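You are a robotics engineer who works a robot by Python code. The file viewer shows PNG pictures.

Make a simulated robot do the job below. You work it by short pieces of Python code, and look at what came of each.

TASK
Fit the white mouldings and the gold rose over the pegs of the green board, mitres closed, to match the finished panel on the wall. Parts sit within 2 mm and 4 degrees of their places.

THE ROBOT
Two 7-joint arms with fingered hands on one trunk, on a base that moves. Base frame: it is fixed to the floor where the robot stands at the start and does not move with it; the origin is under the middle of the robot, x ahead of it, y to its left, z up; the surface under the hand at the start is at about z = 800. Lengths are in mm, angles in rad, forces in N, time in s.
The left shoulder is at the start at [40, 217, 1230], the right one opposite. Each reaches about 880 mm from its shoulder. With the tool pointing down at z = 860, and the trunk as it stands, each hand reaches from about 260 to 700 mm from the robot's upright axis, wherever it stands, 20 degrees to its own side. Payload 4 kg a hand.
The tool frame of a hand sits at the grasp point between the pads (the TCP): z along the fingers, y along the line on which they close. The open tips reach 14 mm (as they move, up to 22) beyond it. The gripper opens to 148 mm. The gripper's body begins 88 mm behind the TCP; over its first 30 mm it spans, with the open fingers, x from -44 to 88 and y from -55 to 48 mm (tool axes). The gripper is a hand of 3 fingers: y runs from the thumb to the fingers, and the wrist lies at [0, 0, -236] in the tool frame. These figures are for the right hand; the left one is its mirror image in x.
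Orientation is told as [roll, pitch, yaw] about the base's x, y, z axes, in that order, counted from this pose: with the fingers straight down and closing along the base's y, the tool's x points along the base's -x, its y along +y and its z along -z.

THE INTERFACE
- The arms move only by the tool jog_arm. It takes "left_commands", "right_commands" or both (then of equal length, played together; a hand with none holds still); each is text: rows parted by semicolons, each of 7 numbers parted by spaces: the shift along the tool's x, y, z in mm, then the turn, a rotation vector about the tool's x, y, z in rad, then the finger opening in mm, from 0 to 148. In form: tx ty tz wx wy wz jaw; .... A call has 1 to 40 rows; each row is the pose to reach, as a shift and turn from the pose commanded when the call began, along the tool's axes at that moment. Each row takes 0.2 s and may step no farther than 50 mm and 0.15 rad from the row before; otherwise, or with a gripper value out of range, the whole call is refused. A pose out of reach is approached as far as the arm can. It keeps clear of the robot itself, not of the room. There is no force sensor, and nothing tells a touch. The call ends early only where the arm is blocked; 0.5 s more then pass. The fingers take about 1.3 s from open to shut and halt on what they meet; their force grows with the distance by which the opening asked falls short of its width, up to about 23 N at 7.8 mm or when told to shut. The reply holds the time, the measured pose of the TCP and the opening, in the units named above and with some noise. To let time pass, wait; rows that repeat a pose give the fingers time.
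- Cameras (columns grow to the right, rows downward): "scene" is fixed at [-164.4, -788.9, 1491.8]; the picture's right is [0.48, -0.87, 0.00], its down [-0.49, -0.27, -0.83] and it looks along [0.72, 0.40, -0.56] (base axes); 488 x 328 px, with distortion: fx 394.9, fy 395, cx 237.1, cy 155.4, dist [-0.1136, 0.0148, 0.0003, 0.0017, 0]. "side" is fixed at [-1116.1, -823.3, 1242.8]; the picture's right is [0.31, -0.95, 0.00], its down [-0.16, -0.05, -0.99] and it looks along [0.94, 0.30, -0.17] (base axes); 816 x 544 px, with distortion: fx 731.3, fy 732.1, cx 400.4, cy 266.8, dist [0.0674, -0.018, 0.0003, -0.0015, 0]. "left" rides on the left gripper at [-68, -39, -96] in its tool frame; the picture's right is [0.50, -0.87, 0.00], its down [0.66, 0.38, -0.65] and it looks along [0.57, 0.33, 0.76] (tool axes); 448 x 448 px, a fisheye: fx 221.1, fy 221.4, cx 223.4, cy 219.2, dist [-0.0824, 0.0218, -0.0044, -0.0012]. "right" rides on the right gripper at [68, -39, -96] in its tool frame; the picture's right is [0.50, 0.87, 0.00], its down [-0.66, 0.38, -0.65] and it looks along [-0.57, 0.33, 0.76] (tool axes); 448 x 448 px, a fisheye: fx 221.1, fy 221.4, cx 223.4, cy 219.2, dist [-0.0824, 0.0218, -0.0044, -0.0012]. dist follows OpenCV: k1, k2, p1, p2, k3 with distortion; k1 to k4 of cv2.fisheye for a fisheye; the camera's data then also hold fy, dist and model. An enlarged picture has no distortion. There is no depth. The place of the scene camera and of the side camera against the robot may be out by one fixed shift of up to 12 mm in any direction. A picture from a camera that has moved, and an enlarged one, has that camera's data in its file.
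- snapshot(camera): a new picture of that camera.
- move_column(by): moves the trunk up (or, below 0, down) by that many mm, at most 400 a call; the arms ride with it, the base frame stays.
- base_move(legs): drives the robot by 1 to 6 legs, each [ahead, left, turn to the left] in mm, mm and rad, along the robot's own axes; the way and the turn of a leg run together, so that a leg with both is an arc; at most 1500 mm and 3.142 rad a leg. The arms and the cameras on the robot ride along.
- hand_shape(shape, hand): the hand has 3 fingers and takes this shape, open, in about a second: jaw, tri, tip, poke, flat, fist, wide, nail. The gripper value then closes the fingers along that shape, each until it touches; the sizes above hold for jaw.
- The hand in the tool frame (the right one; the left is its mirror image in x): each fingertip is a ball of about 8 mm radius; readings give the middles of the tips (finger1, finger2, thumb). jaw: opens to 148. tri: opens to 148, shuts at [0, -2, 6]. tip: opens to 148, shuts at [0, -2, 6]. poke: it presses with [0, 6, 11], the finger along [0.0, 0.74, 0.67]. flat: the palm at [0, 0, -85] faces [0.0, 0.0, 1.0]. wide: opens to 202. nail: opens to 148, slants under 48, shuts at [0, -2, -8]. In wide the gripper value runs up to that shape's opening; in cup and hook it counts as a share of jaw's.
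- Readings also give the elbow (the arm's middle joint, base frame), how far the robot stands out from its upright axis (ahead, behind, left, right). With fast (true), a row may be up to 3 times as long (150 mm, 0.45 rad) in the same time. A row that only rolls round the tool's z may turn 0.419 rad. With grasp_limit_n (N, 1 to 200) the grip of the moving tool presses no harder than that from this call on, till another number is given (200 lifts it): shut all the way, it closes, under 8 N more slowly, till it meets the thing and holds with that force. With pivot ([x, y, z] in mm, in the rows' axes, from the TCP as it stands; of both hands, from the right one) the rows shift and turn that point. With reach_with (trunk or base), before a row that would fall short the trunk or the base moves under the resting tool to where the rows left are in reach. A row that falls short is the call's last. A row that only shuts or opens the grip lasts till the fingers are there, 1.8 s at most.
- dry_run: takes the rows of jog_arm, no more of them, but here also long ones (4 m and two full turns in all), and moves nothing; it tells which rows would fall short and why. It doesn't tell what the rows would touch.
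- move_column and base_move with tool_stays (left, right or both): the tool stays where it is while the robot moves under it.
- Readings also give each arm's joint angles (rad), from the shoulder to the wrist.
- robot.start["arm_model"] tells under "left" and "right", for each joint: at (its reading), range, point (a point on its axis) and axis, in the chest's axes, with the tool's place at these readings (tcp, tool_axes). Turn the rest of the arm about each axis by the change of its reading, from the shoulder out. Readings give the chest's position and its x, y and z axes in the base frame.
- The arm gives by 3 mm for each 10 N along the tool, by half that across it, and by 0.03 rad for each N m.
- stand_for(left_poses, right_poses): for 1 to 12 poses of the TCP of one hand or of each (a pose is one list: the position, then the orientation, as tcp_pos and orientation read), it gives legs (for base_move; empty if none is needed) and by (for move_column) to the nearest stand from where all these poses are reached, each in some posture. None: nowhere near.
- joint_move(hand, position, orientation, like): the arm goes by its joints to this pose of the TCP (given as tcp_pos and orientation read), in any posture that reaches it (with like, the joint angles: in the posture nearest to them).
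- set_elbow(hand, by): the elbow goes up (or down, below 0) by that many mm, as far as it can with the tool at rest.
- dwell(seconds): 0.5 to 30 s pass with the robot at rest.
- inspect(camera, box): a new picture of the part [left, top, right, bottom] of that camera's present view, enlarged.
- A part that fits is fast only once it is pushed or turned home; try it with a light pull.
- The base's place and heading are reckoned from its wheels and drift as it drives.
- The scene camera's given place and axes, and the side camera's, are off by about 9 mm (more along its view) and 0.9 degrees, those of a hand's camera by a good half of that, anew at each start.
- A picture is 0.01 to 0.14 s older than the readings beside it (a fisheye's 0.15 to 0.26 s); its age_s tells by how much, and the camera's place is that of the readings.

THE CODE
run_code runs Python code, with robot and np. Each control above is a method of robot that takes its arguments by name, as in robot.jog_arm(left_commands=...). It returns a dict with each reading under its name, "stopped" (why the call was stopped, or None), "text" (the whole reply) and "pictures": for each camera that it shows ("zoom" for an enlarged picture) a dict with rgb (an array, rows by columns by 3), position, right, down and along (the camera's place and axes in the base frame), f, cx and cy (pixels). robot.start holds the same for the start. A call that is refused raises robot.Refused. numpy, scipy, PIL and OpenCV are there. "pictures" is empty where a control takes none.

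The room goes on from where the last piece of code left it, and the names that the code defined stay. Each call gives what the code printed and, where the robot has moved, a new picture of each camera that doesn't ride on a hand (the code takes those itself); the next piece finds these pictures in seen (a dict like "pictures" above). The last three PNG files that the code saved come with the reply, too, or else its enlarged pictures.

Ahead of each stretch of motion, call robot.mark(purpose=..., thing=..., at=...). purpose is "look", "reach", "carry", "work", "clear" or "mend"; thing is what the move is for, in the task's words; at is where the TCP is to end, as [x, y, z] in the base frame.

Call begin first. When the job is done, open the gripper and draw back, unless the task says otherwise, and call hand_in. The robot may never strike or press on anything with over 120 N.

Request:
begin()

```text
The code runs in /workdir/runs/start0.
time_s: 0.0
left_tcp_pos: [451.9, -12.5, 1100.9]
left_orientation: [-0.001, 0.004, 0.002]
left_width: 148.1
left_shape: jaw
left_fingertips: [[-71.3, 40.9, 6.5], [71.3, 41.4, 5.6], [0.1, -81.8, 5.4]]
left_joint angles: [1.761, 0.208, -1.47, 1.677, -2.079, 2.08, -0.784]
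left_elbow: [395.4, 263.2, 1300.1]
right_tcp_pos: [377.8, -361.1, 1095.1]
right_orientation: [0.001, -0.003, -0.002]
right_width: 147.9
right_shape: jaw
right_fingertips: [[71.3, 41.3, 6.5], [-71.2, 40.5, 6.1], [-0.4, -82.2, 6.2]]
right_joint angles: [-0.454, 2.121, 0.469, 2.117, -1.614, 1.524, 1.866]
right_elbow: [152.9, -522.4, 1400.6]
trunk travel left (down, up): [-400.0, 106.0]
robot x, y, heading: [0.7, -0.8, 0.002]
stands out: [547.0, 276.0, 317.0, 604.0]
chest position: [4.8, -1.4, 1230.1]
chest axes: [[1.0, 0.0, -0.0041], [0.0, 1.0, 0.0017], [0.0041, -0.0017, 1.0]]
at 0 s; pictures: scene, side
```

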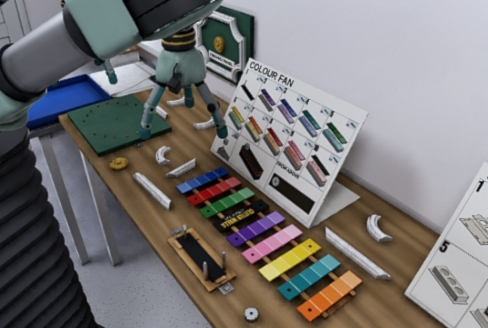

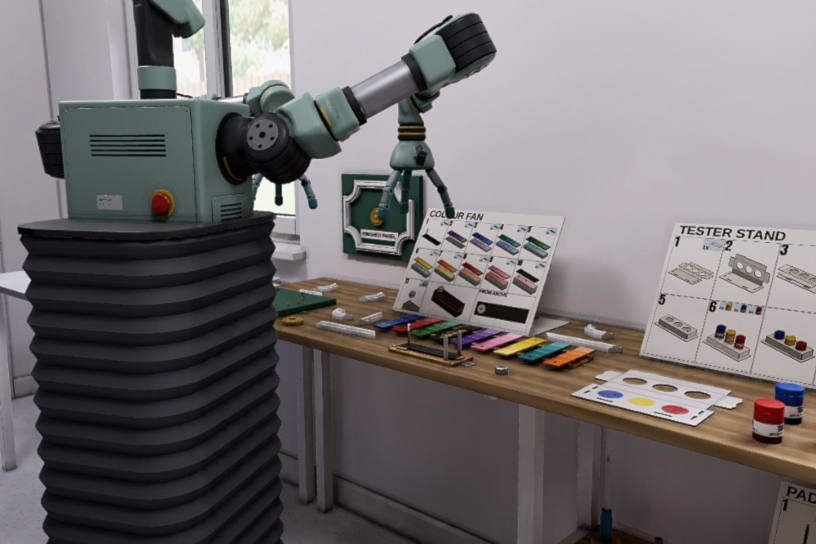

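```python
from PIL import Image
import cv2, json
print(robot.start.keys())
def save(p,name,scale=1):
    im=Image.fromarray(p['rgb'])
    if scale!=1: im=im.resize((int(im.width*scale),int(im.height*scale)),Image.LANCZOS)
    im.save(name)
r=robot.snapshot(camera='left'); L0=r['pictures']['left']; save(L0,'l.png',2)
r=robot.snapshot(camera='right'); R0=r['pictures']['right']; save(R0,'r.png',2)
print({k:v for k,v in L0.items() if k!='rgb'})
print(r['text'])
print(robot.start['arm_model'])
r=robot.inspect(camera='scene',box=[40,60,260,220]); print(r['pictures'].keys()); Z=r['pictures']['zoom']; save(Z,'z.png'); print(Z['rgb'].shape,{k:v for k,v in Z.items() if k!='rgb'})
```

```text
dict_keys(['stopped', 'text', 'time_s', 'left_tcp_pos', 'left_orientation', 'left_width', 'left_shape', 'left_fingertips', 'left_joint angles', 'left_elbow', 'right_tcp_pos', 'right_orientation', 'right_width', 'right_shape', 'right_fingertips', 'right_joint angles', 'right_elbow', 'trunk travel left (down, up)', 'robot x, y, heading', 'stands out', 'chest position', 'chest axes', 'pictures', 'arm_model'])
{'position': array([ 519.9,  -52. , 1197.6]), 'right': array([-0.4981, -0.8671,  0.0023]), 'down': array([-0.6549,  0.3779,  0.6546]), 'along': array([-0.5684,  0.3245, -0.756 ]), 'f': 221.1, 'cx': 223.4, 'cy': 219.2, 'fy': 221.4, 'dist': array([-0.0824,  0.0218, -0.0044, -0.0012]), 'model': 'fisheye', 'age_s': 0.246}
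taken
{'left': {'at': [1.76121, 0.20804, -1.46957, 1.67796, -2.07799, 2.08061, -0.78418], 'range': [[-1.15192, 2.96706], [-0.40143, 2.56563], [-2.56563, 2.56563], [0.03491, 2.51327], [-2.86234, 2.86234], [-2.86234, 2.86234], [-3.00197, 3.00197]], 'point': [[35.0, 148.5, 0.7], [35.0, 218.6, 0.6], [140.2, 241.3, 21.3], [391.1, 264.9, 73.7], [427.3, 180.0, 90.5], [442.1, -7.0, 113.0], [442.5, -7.2, 58.0]], 'axis': [[0.0, -1.0, 0.0017], [-0.1932, 0.0016, 0.9812], [-0.96, -0.2068, -0.1887], [0.2127, -0.1005, -0.9719], [-0.0783, 0.9897, -0.1195], [0.6086, 0.6142, 0.5024], [-0.0068, 0.0032, 1.0]], 'slides': [False, False, False, False, False, False, False], 'tcp': [443.7, -7.7, -122.6], 'tool_axes': [[-1.0, -0.0018, -0.0068], [-0.0017, 1.0, -0.0032], [0.0068, -0.0032, -1.0]]}, 'right': {'at': [-0.45291, 2.1204, 0.46914, 2.11743, -1.61513, 1.52402, 1.86628], 'range': [[-1.15192, 2.96706], [-0.40143, 2.56563], [-2.56563, 2.56563], [0.03491, 2.51327], [-2.86234, 2.86234], [-2.86234, 2.86234], [-3.00197, 3.00197]], 'point': [[35.0, -144.4, 1.2], [35.0, -214.5, 1.3], [59.8, -307.9, 53.0], [147.0, -518.6, 172.5], [231.2, -479.5, 159.2], [365.6, -357.7, 106.3], [366.2, -357.8, 51.3]], 'axis': [[0.0, -1.0, 0.0017], [-0.9009, 0.0007, 0.434], [0.2267, -0.8519, 0.4721], [-0.0772, 0.4674, 0.8807], [0.7116, 0.6445, -0.2797], [-0.2452, 0.8279, -0.5045], [0.0098, -0.0023, -1.0]], 'slides': [False, False, False, False, False, False, False], 'tcp': [367.9, -358.3, -129.3], 'tool_axes': [[-1.0, 0.0024, -0.0098], [0.0024, 1.0, -0.0022], [0.0098, -0.0023, -1.0]]}}
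dict_keys(['zoom'])
(327, 488, 3) {'position': array([-164.4, -788.9, 1491.8]), 'right': array([ 0.4849, -0.8746,  0.    ]), 'down': array([-0.4932, -0.2734, -0.8258]), 'along': array([ 0.7222,  0.4005, -0.5639]), 'f': 779.2, 'cx': 423.5, 'cy': 195.6, 'age_s': 0.088}
at 0 s; pictures: l.png, r.png, z.png
```

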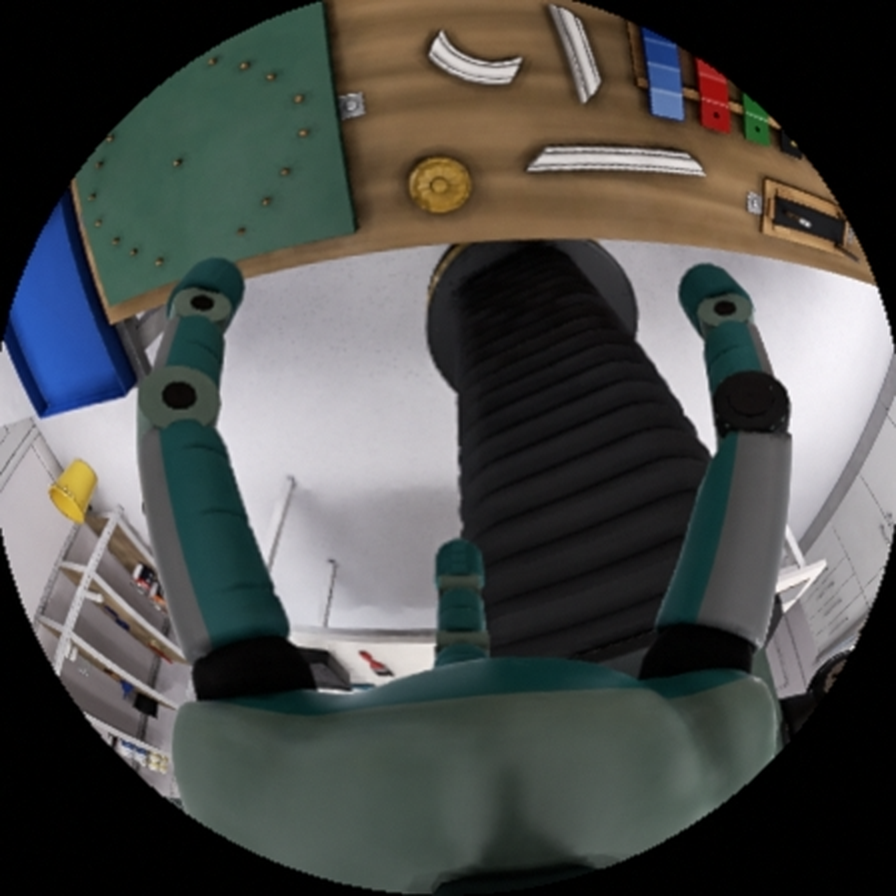

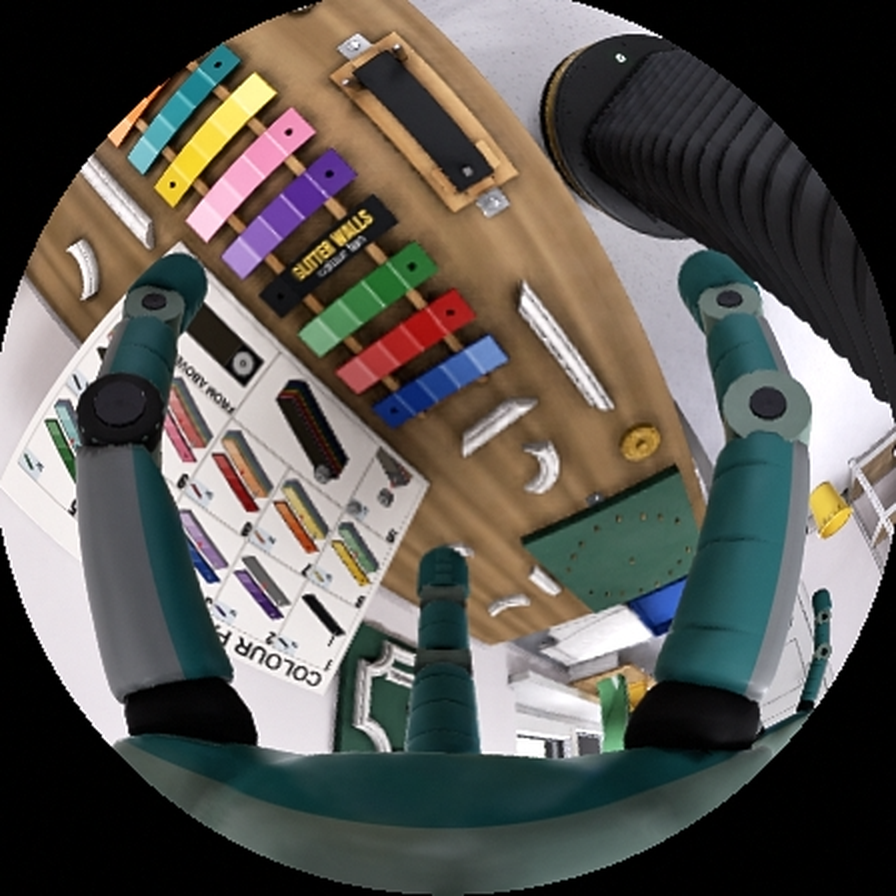

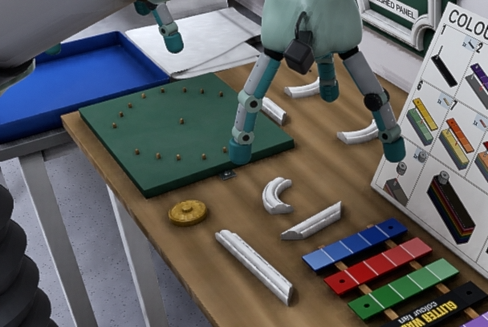

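```python
def zoom(cam,box,name=None,scale=1):
    r=robot.inspect(camera=cam,box=list(box)); Z=r['pictures']['zoom']
    if name: save(Z,name,scale)
    return Z
Za=zoom('side',[320,160,440,270],'a.png',1.3)
Zb=zoom('scene',[170,0,280,90],'b.png',2)
Zc=zoom('side',[260,260,420,350],'c.png',1.3)
print(Za['rgb'].shape, Zb['rgb'].shape)
```

```text
(542, 816, 3) (327, 488, 3)
at 0 s; pictures: a.png, b.png, c.png
```

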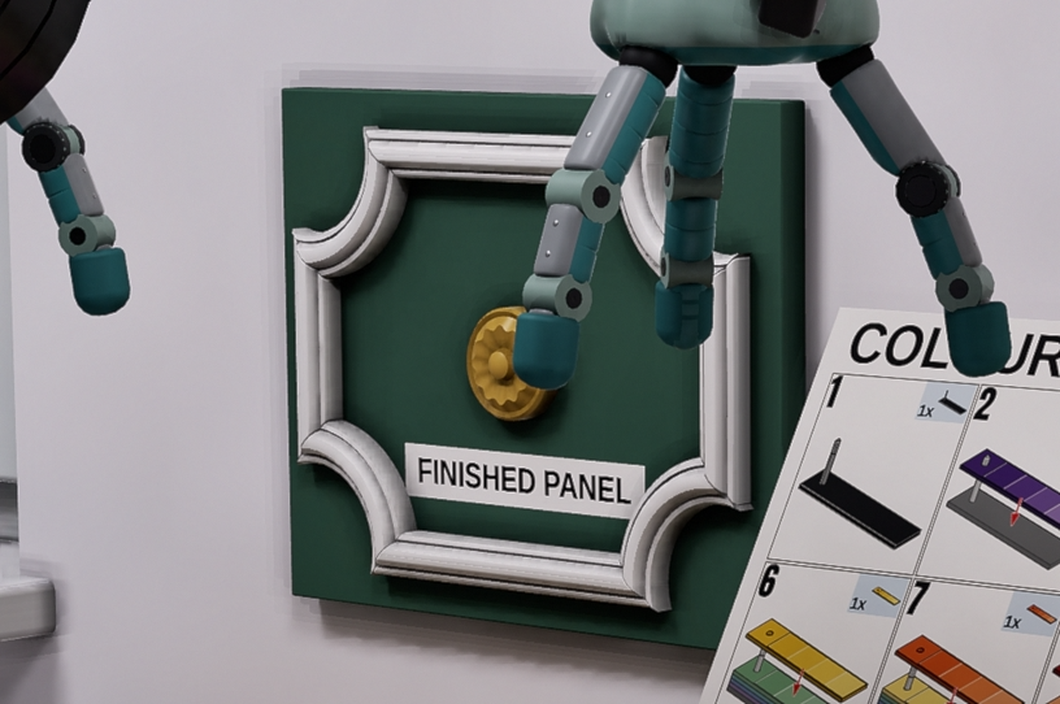

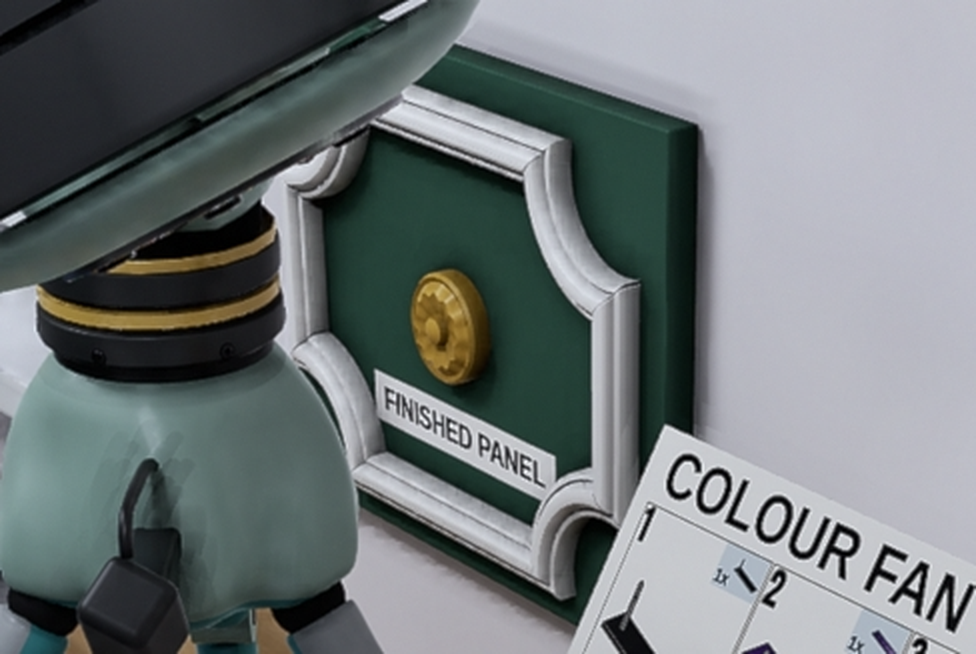

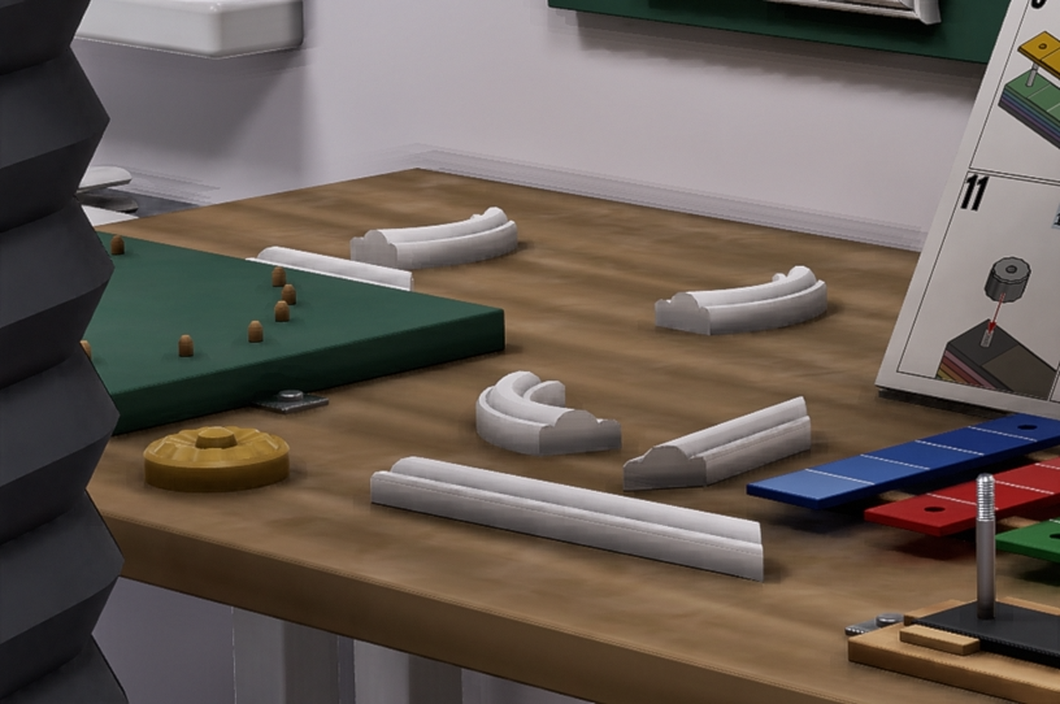

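```python
from scipy.spatial.transform import Rotation as Rot
from scipy.optimize import least_squares
def camR(p):
    M=np.array([p['right'],p['down'],p['along']],float)
    U,S,Vt=np.linalg.svd(M); return U@Vt
def proj(p,P):
    P=np.asarray(P,float); sh=P.shape[:-1]
    X=(P.reshape(-1,3)-np.asarray(p['position']))@camR(p).T
    fx=p['f']; fy=p.get('fy',fx); d=p.get('dist',None)
    if p.get('model')=='fisheye':
        r=np.hypot(X[:,0],X[:,1]); th=np.arctan2(r,X[:,2]); t2=th*th
        td=th*(1+d[0]*t2+d[1]*t2**2+d[2]*t2**3+d[3]*t2**4)
        s=td/np.maximum(r,1e-9); x=X[:,0]*s; y=X[:,1]*s
        bad=th>1.45
    else:
        z=np.maximum(X[:,2],1e-6); x=X[:,0]/z; y=X[:,1]/z; bad=X[:,2]<=0
        if d is not None:
            r2=x*x+y*y; bad=bad|(r2>1.5); k=1+d[0]*r2+d[1]*r2**2+d[4]*r2**3
            x,y=x*k+2*d[2]*x*y+d[3]*(r2+2*x*x), y*k+d[2]*(r2+2*y*y)+2*d[3]*x*y
    uv=np.stack([fx*x+p['cx'],fy*y+p['cy']],-1); uv[bad]=-1e4
    return uv.reshape(*sh,2)
def ray(p,uv):
    uv=np.asarray(uv,float).reshape(-1,2); fx=p['f']; fy=p.get('fy',fx); d=p.get('dist',None)
    x=(uv[:,0]-p['cx'])/fx; y=(uv[:,1]-p['cy'])/fy
    if p.get('model')=='fisheye':
        td=np.hypot(x,y); th=td.copy()
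        for i in range(20):
            t2=th*th; f=th*(1+d[0]*t2+d[1]*t2**2+d[2]*t2**3+d[3]*t2**4)-td
            df=1+3*d[0]*t2+5*d[1]*t2**2+7*d[2]*t2**3+9*d[3]*t2**4; th-=f/df
        s=np.sin(th)/np.maximum(td,1e-9); V=np.stack([x*s,y*s,np.cos(th)],-1)
    else:
        if d is not None:
            q=cv2.undistortPoints(uv.reshape(-1,1,2),np.array([[fx,0,p['cx']],[0,fy,p['cy']],[0,0,1.]]),np.array(d,float)).reshape(-1,2); x,y=q[:,0],q[:,1]
        V=np.stack([x,y,np.ones_like(x)],-1); V/=np.linalg.norm(V,axis=1,keepdims=True)
    return V@camR(p)
def onz(p,uv,z):
    D=ray(p,uv); o=np.asarray(p['position'],float); t=(z-o[2])/D[:,2]; return o+D*t[:,None]
def tri(obs):
    A=np.zeros((3,3)); b=np.zeros(3)
    for p,uv in obs:
        d=ray(p,uv)[0]; M=np.eye(3)-np.outer(d,d); A+=M; b+=M@np.asarray(p['position'],float)
    X=np.linalg.solve(A,b); return X,[np.round(proj(p,X)-uv,1) for p,uv in obs]
def ortho(p,z,x0,x1,y0,y1,s=2,grid=50):
    # picture: up=+x, left=+y
    xs=x1-(np.arange(int((x1-x0)*s))+.5)/s; ys=y1-(np.arange(int((y1-y0)*s))+.5)/s
    X,Y=np.meshgrid(xs,ys,indexing='ij'); uv=proj(p,np.stack([X,Y,np.full_like(X,z)],-1)).astype(np.float32)
    im=cv2.remap(p['rgb'],uv[...,0],uv[...,1],cv2.INTER_CUBIC)
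    if grid:
        ov=im.copy()
        for x in range(int(np.ceil(x0/grid)*grid),int(x1)+1,grid):
            r=int((x1-x)*s); cv2.line(ov,(0,r),(im.shape[1],r),(0,255,255),1); cv2.putText(im,str(x),(2,r-2),0,0.4,(255,255,0),1);cv2.putText(ov,str(x),(2,r-2),0,0.4,(255,255,0),1)
        for y in range(int(np.ceil(y0/grid)*grid),int(y1)+1,grid):
            c=int((y1-y)*s); cv2.line(ov,(c,0),(c,im.shape[0]),(0,255,255),1); cv2.putText(im,str(y),(c+2,12),0,0.4,(255,255,0),1);cv2.putText(ov,str(y),(c+2,12),0,0.4,(255,255,0),1)
        im=cv2.addWeighted(im,.7,ov,.3,0)
    return im
def sv(im,name): Image.fromarray(im).save(name)
S0=robot.start['pictures']['scene']; D0=robot.start['pictures']['side']
sv(ortho(S0,800,200,900,-800,500,1,100),'a.png')
sv(ortho(L0,800,200,900,-800,500,1,100),'b.png')
sv(ortho(R0,800,200,900,-800,500,1,100),'c.png')
```

```text
at 0 s; pictures: a.png, b.png, c.png
```

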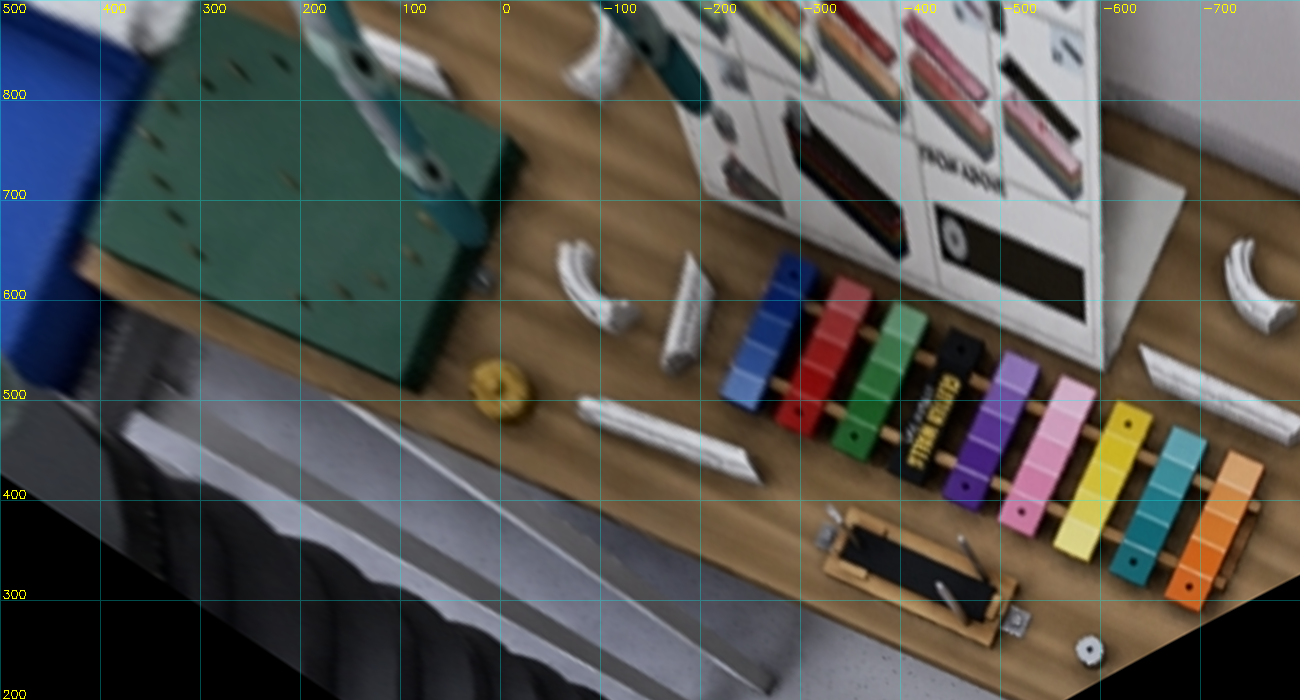

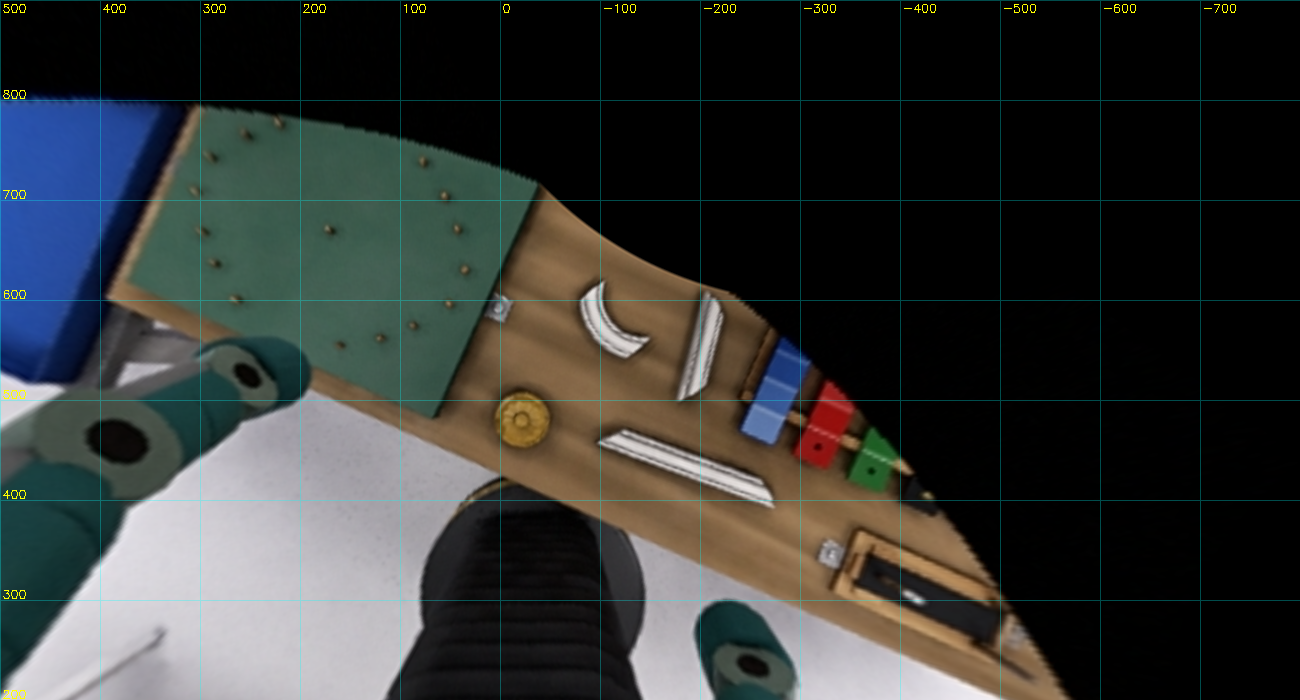

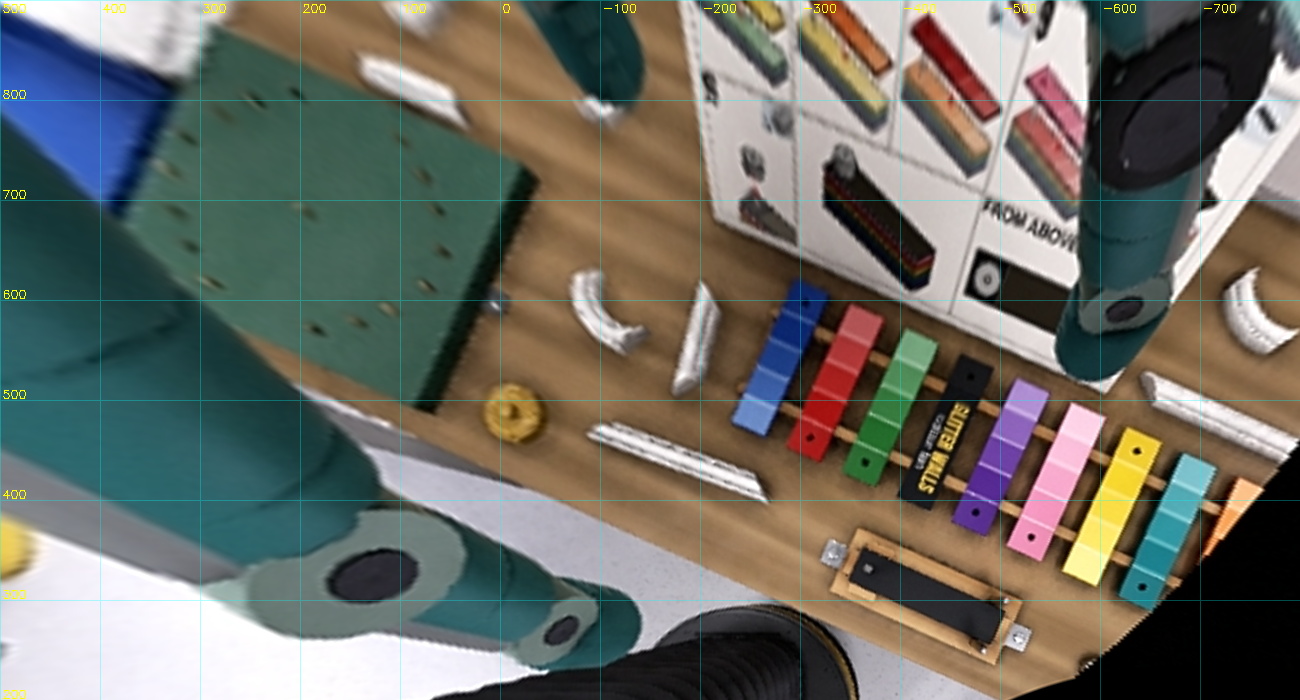

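```python
def zoomat(cam,p,P,half,name=None,scale=1):
    uv=proj(p,np.array(P,float)); H,W=p['rgb'].shape[:2]
    hw=half; hh=half*H/W
    b=[uv[0]-hw,uv[1]-hh,uv[0]+hw,uv[1]+hh]
    b=[max(0,b[0]),max(0,b[1]),min(W,b[2]),min(H,b[3])]
    return zoom(cam,[int(round(x)) for x in b],name,scale)
Z1=zoomat('left',L0,[580,-110,800],37,'a.png',2)
Z2=zoomat('left',L0,[550,-200,800],37,'b.png',2)
Z3=zoomat('left',L0,[600,70,800],37,'c.png',2)
for Z in (Z1,Z2,Z3): print({k:v for k,v in Z.items() if k!='rgb'},Z['rgb'].shape)
```

```text
{'position': array([ 519.9,  -52. , 1197.6]), 'right': array([-0.4981, -0.8671,  0.0023]), 'down': array([-0.6549,  0.3779,  0.6546]), 'along': array([-0.5684,  0.3245, -0.756 ]), 'f': 433.5, 'cx': 177.9, 'cy': 831.9, 'age_s': 0.246} (448, 448, 3)
{'position': array([ 519.9,  -52. , 1197.6]), 'right': array([-0.4981, -0.8671,  0.0023]), 'down': array([-0.6549,  0.3779,  0.6546]), 'along': array([-0.5684,  0.3245, -0.756 ]), 'f': 225.9, 'cx': -36.5, 'cy': 484.2, 'age_s': 0.246} (448, 448, 3)
{'position': array([ 519.9,  -52. , 1197.6]), 'right': array([-0.4981, -0.8671,  0.0023]), 'down': array([-0.6549,  0.3779,  0.6546]), 'along': array([-0.5684,  0.3245, -0.756 ]), 'f': 458.2, 'cx': 504.1, 'cy': 711.0, 'age_s': 0.246} (448, 448, 3)
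at 0 s; pictures: a.png, b.png, c.png
```

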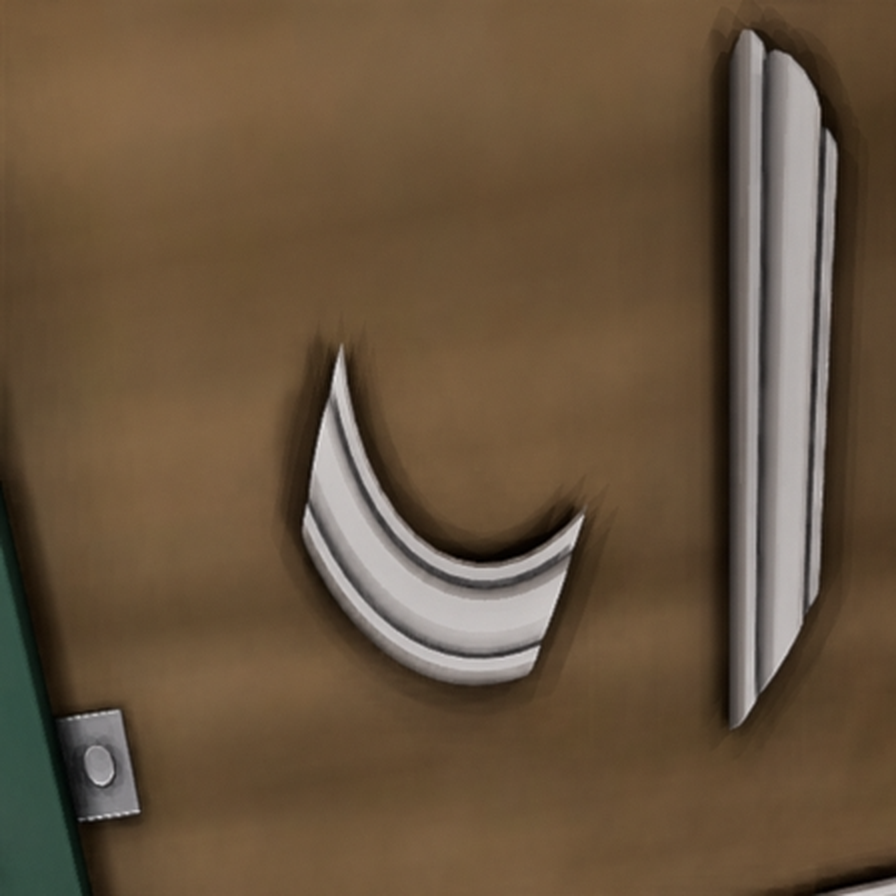

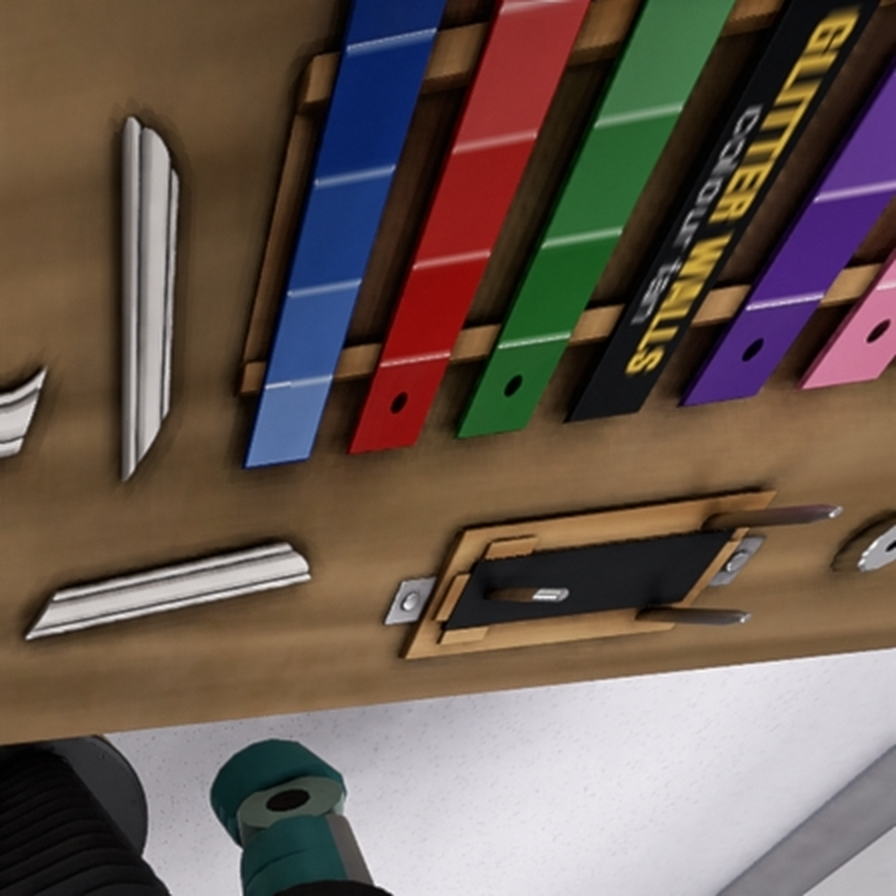

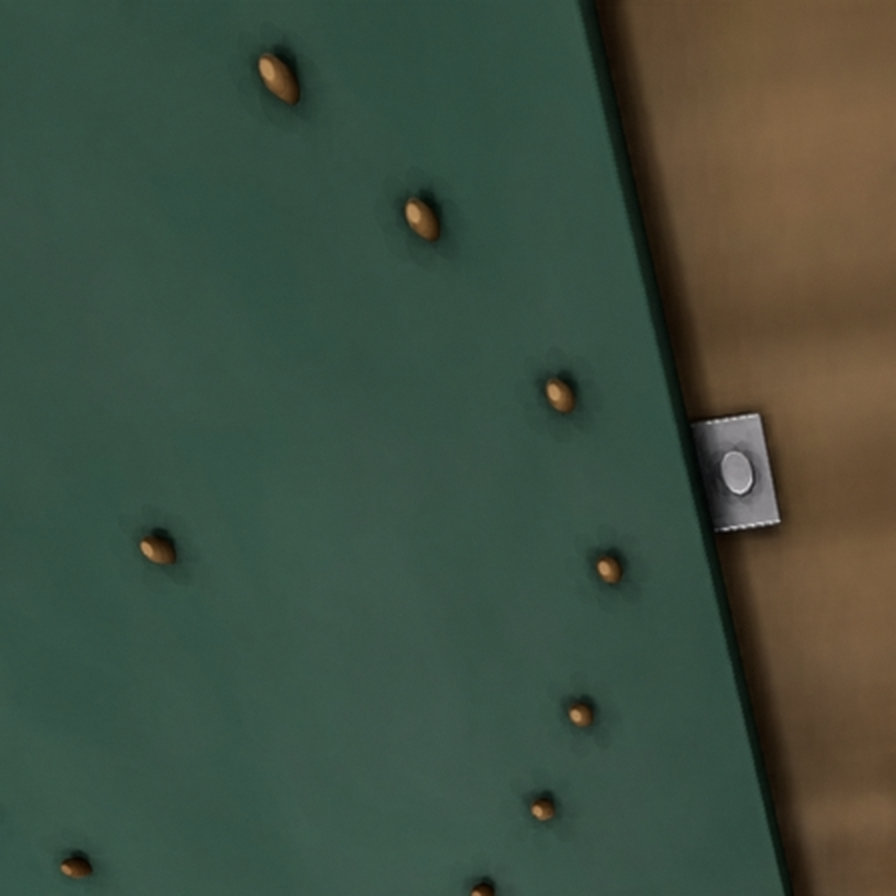

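```python
Za=zoom('scene',[55,85,137,140],'a.png',2)
Zb=zoom('scene',[100,125,182,180],'b.png',2)
Zc=zoom('side',[260,268,396,358],'c.png',1.3)
for Z in (Za,Zb,Zc): print({k:v for k,v in Z.items() if k!='rgb'},Z['rgb'].shape)
```

```text
{'position': array([-164.4, -788.9, 1491.8]), 'right': array([ 0.4849, -0.8746,  0.    ]), 'down': array([-0.4932, -0.2734, -0.8258]), 'along': array([ 0.7222,  0.4005, -0.5639]), 'f': 2217.1, 'cx': 1055.0, 'cy': 411.2, 'age_s': 0.088} (327, 488, 3)
{'position': array([-164.4, -788.9, 1491.8]), 'right': array([ 0.4849, -0.8746,  0.    ]), 'down': array([-0.4932, -0.2734, -0.8258]), 'along': array([ 0.7222,  0.4005, -0.5639]), 'f': 2289.4, 'cx': 808.3, 'cy': 180.9, 'age_s': 0.088} (327, 488, 3)
{'position': array([-1116.1,  -823.3,  1242.8]), 'right': array([ 0.3058, -0.9521,  0.    ]), 'down': array([-0.1585, -0.0509, -0.9861]), 'along': array([ 0.9388,  0.3016, -0.1664]), 'f': 4402.0, 'cx': 842.4, 'cy': -6.8, 'age_s': 0.094} (542, 816, 3)
at 0 s; pictures: a.png, b.png, c.png
```

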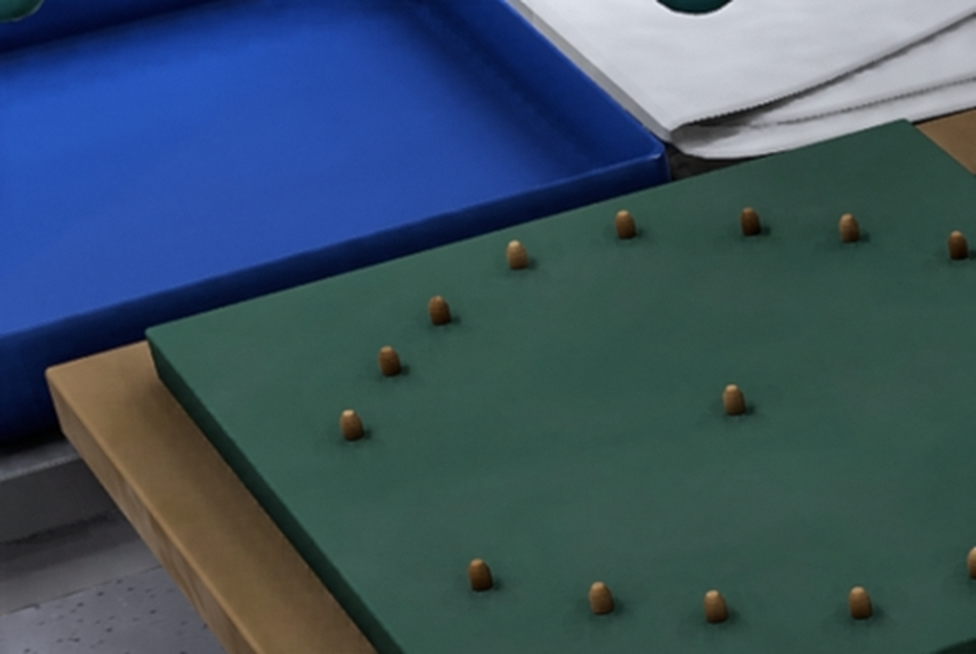

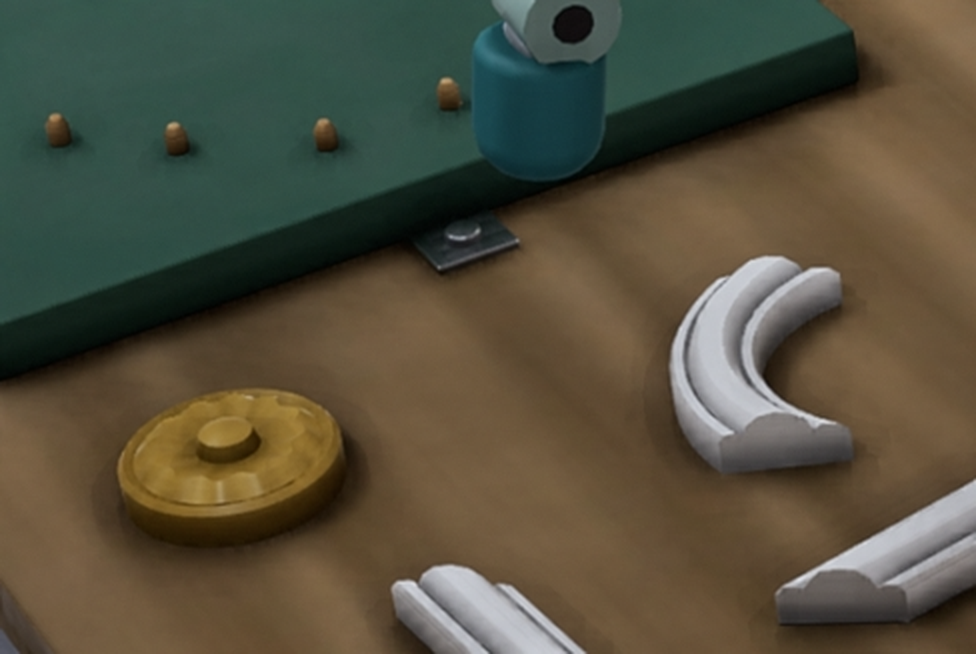

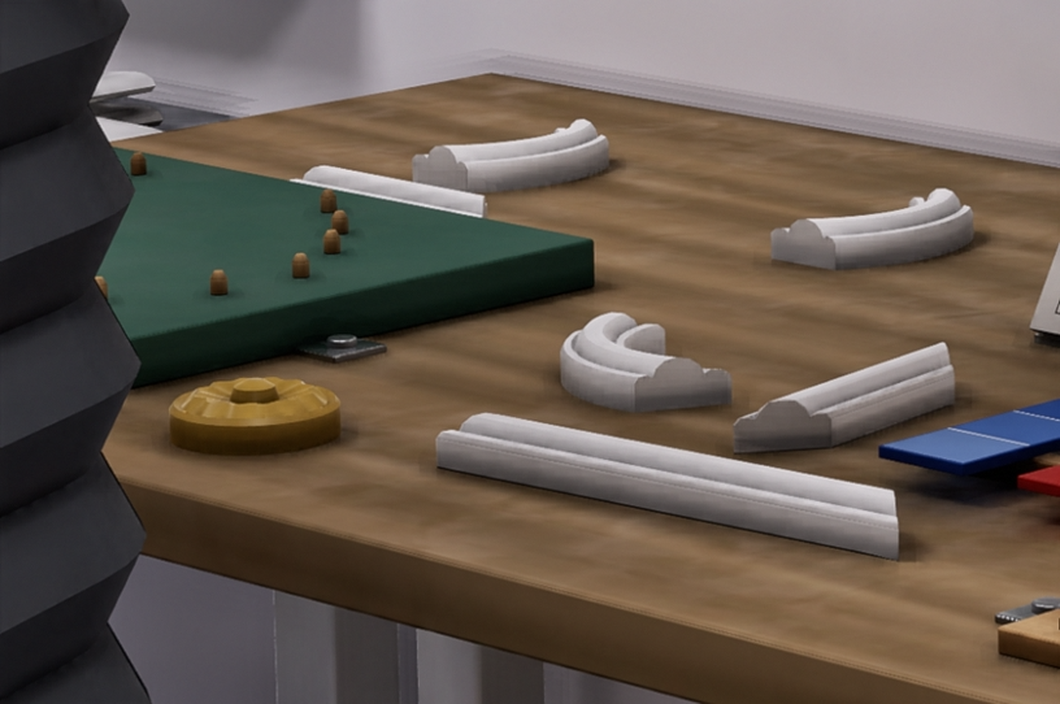

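```python
Zd=zoom('scene',[315,205,415,285],'a.png',2)
Ze=zoom('side',[520,300,656,390],'b.png',1.3)
Zf=zoom('side',[270,300,338,345],'c.png',1.3)
```

```text
at 0 s; pictures: a.png, b.png, c.png
```

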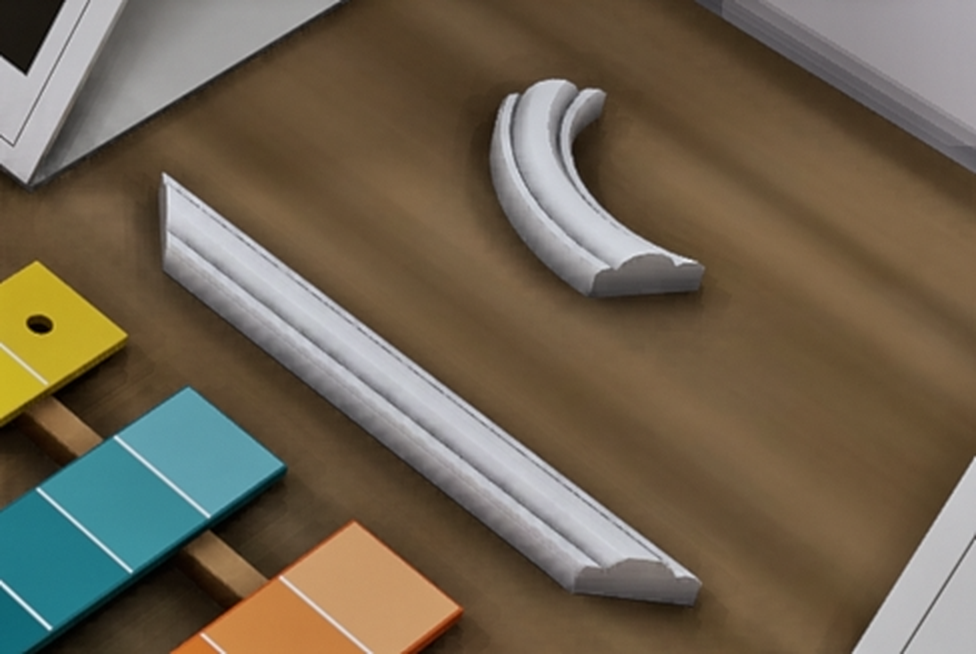

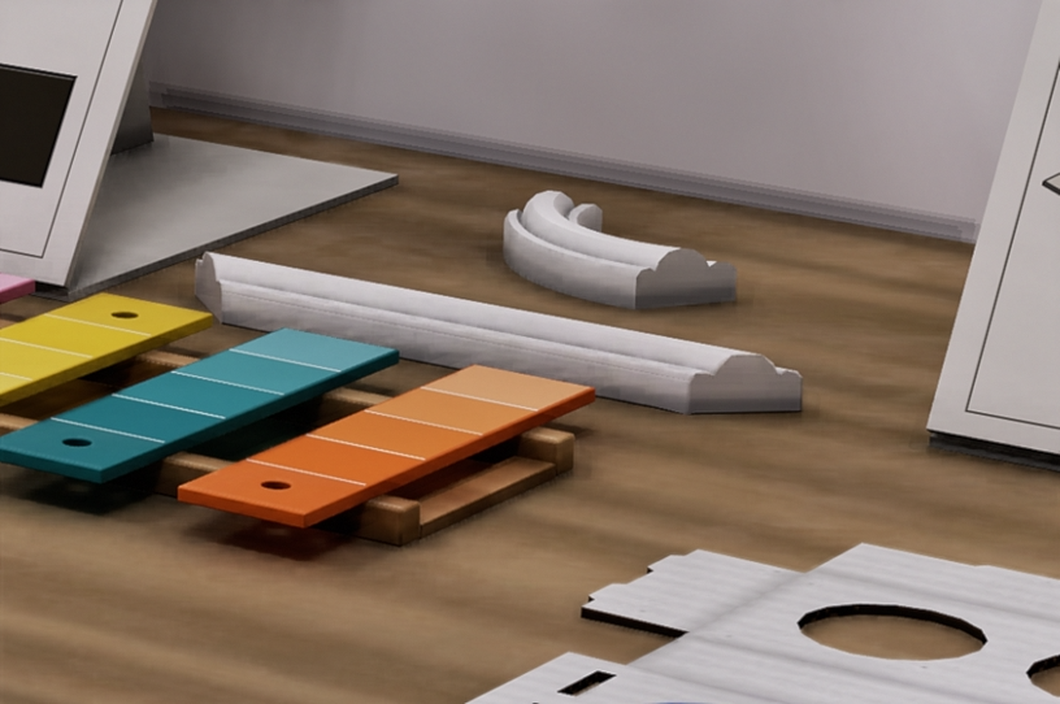

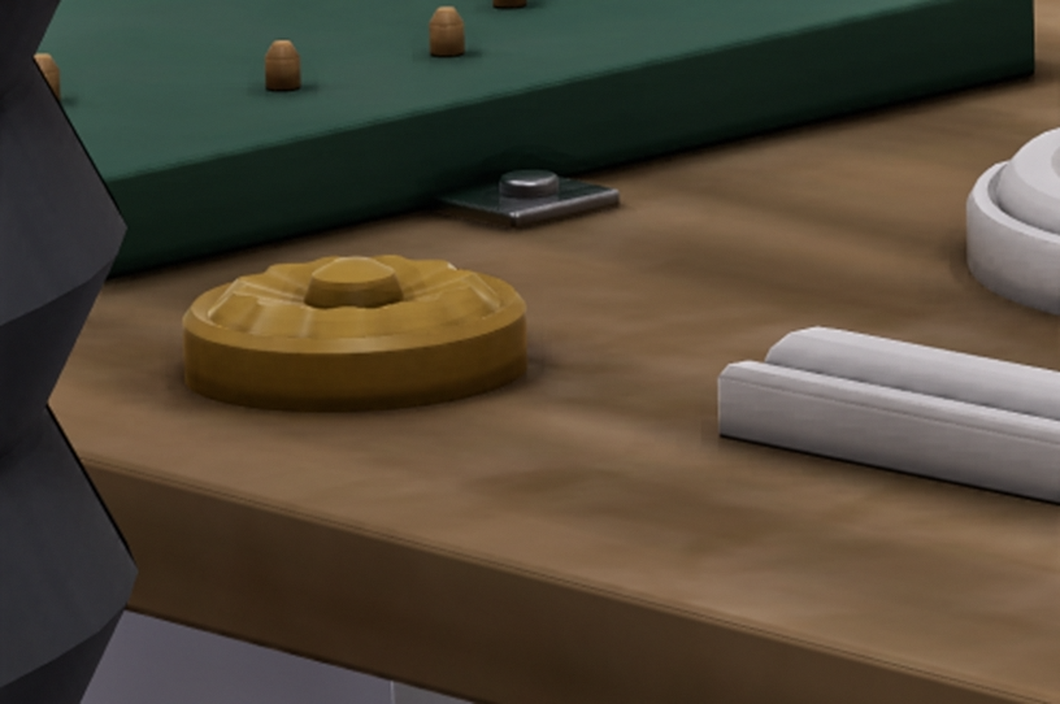

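```python
uv=np.array([(212,61),(245,65),(271,76),(298,98),(304,132),(285,171),(266,202),(242,230),(160,261),(135,252),(117,240),(100,223),(93,197),(100,162),(110,138),(178,162)])/2-0.25
P=onz(L0,uv,822); c=P[-1]
th=np.radians(-23.5); Rz=lambda a: np.array([[np.cos(a),-np.sin(a),0],[np.sin(a),np.cos(a),0],[0,0,1]])
print(c); print(np.round((P-c)@Rz(th),1))
def boxfor(p,pts,minhalf=0):
    uv=proj(p,np.array(pts,float)); H,W=p['rgb'].shape[:2]
    lo=uv.min(0); hi=uv.max(0); m=(lo+hi)/2; h=np.maximum((hi-lo)/2,minhalf)
    return [int(max(0,np.floor(m[0]-h[0]))),int(max(0,np.floor(m[1]-h[1]))),int(min(W,np.ceil(m[0]+h[0]))),int(min(H,np.ceil(m[1]+h[1])))]
import time
t=time.time(); Z=zoomat('left',L0,P[3],10,'a.png',2); print(time.time()-t,Z['f'])
Z=zoomat('left',L0,P[12],10,'b.png',2); print(Z['f'])
Z=zoomat('right',R0,P[5],12,'c.png',2); print(Z['f'])
```

```text
[660.94104474 157.08902263 822.        ]
[[  94.7  -54.4    0. ]
 [  72.8  -87.     0. ]
 [  49.5 -109.8    0. ]
 [  17.2 -130.9    0. ]
 [ -18.4 -131.2    0. ]
 [ -50.8 -107.8    0. ]
 [ -75.2  -83.7    0. ]
 [ -95.2  -53.     0. ]
 [ -95.5   54.2    0. ]
 [ -73.1   85.8    0. ]
 [ -49.2  107.9    0. ]
 [ -18.3  128.1    0. ]
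 [  17.4  129.5    0. ]
 [  53.2  106.6    0. ]
 [  73.9   85.     0. ]
 [   0.     0.     0. ]]
1.5701963901519775 1512.7
334.6
1671.3
at 0 s; pictures: a.png, b.png, c.png
```

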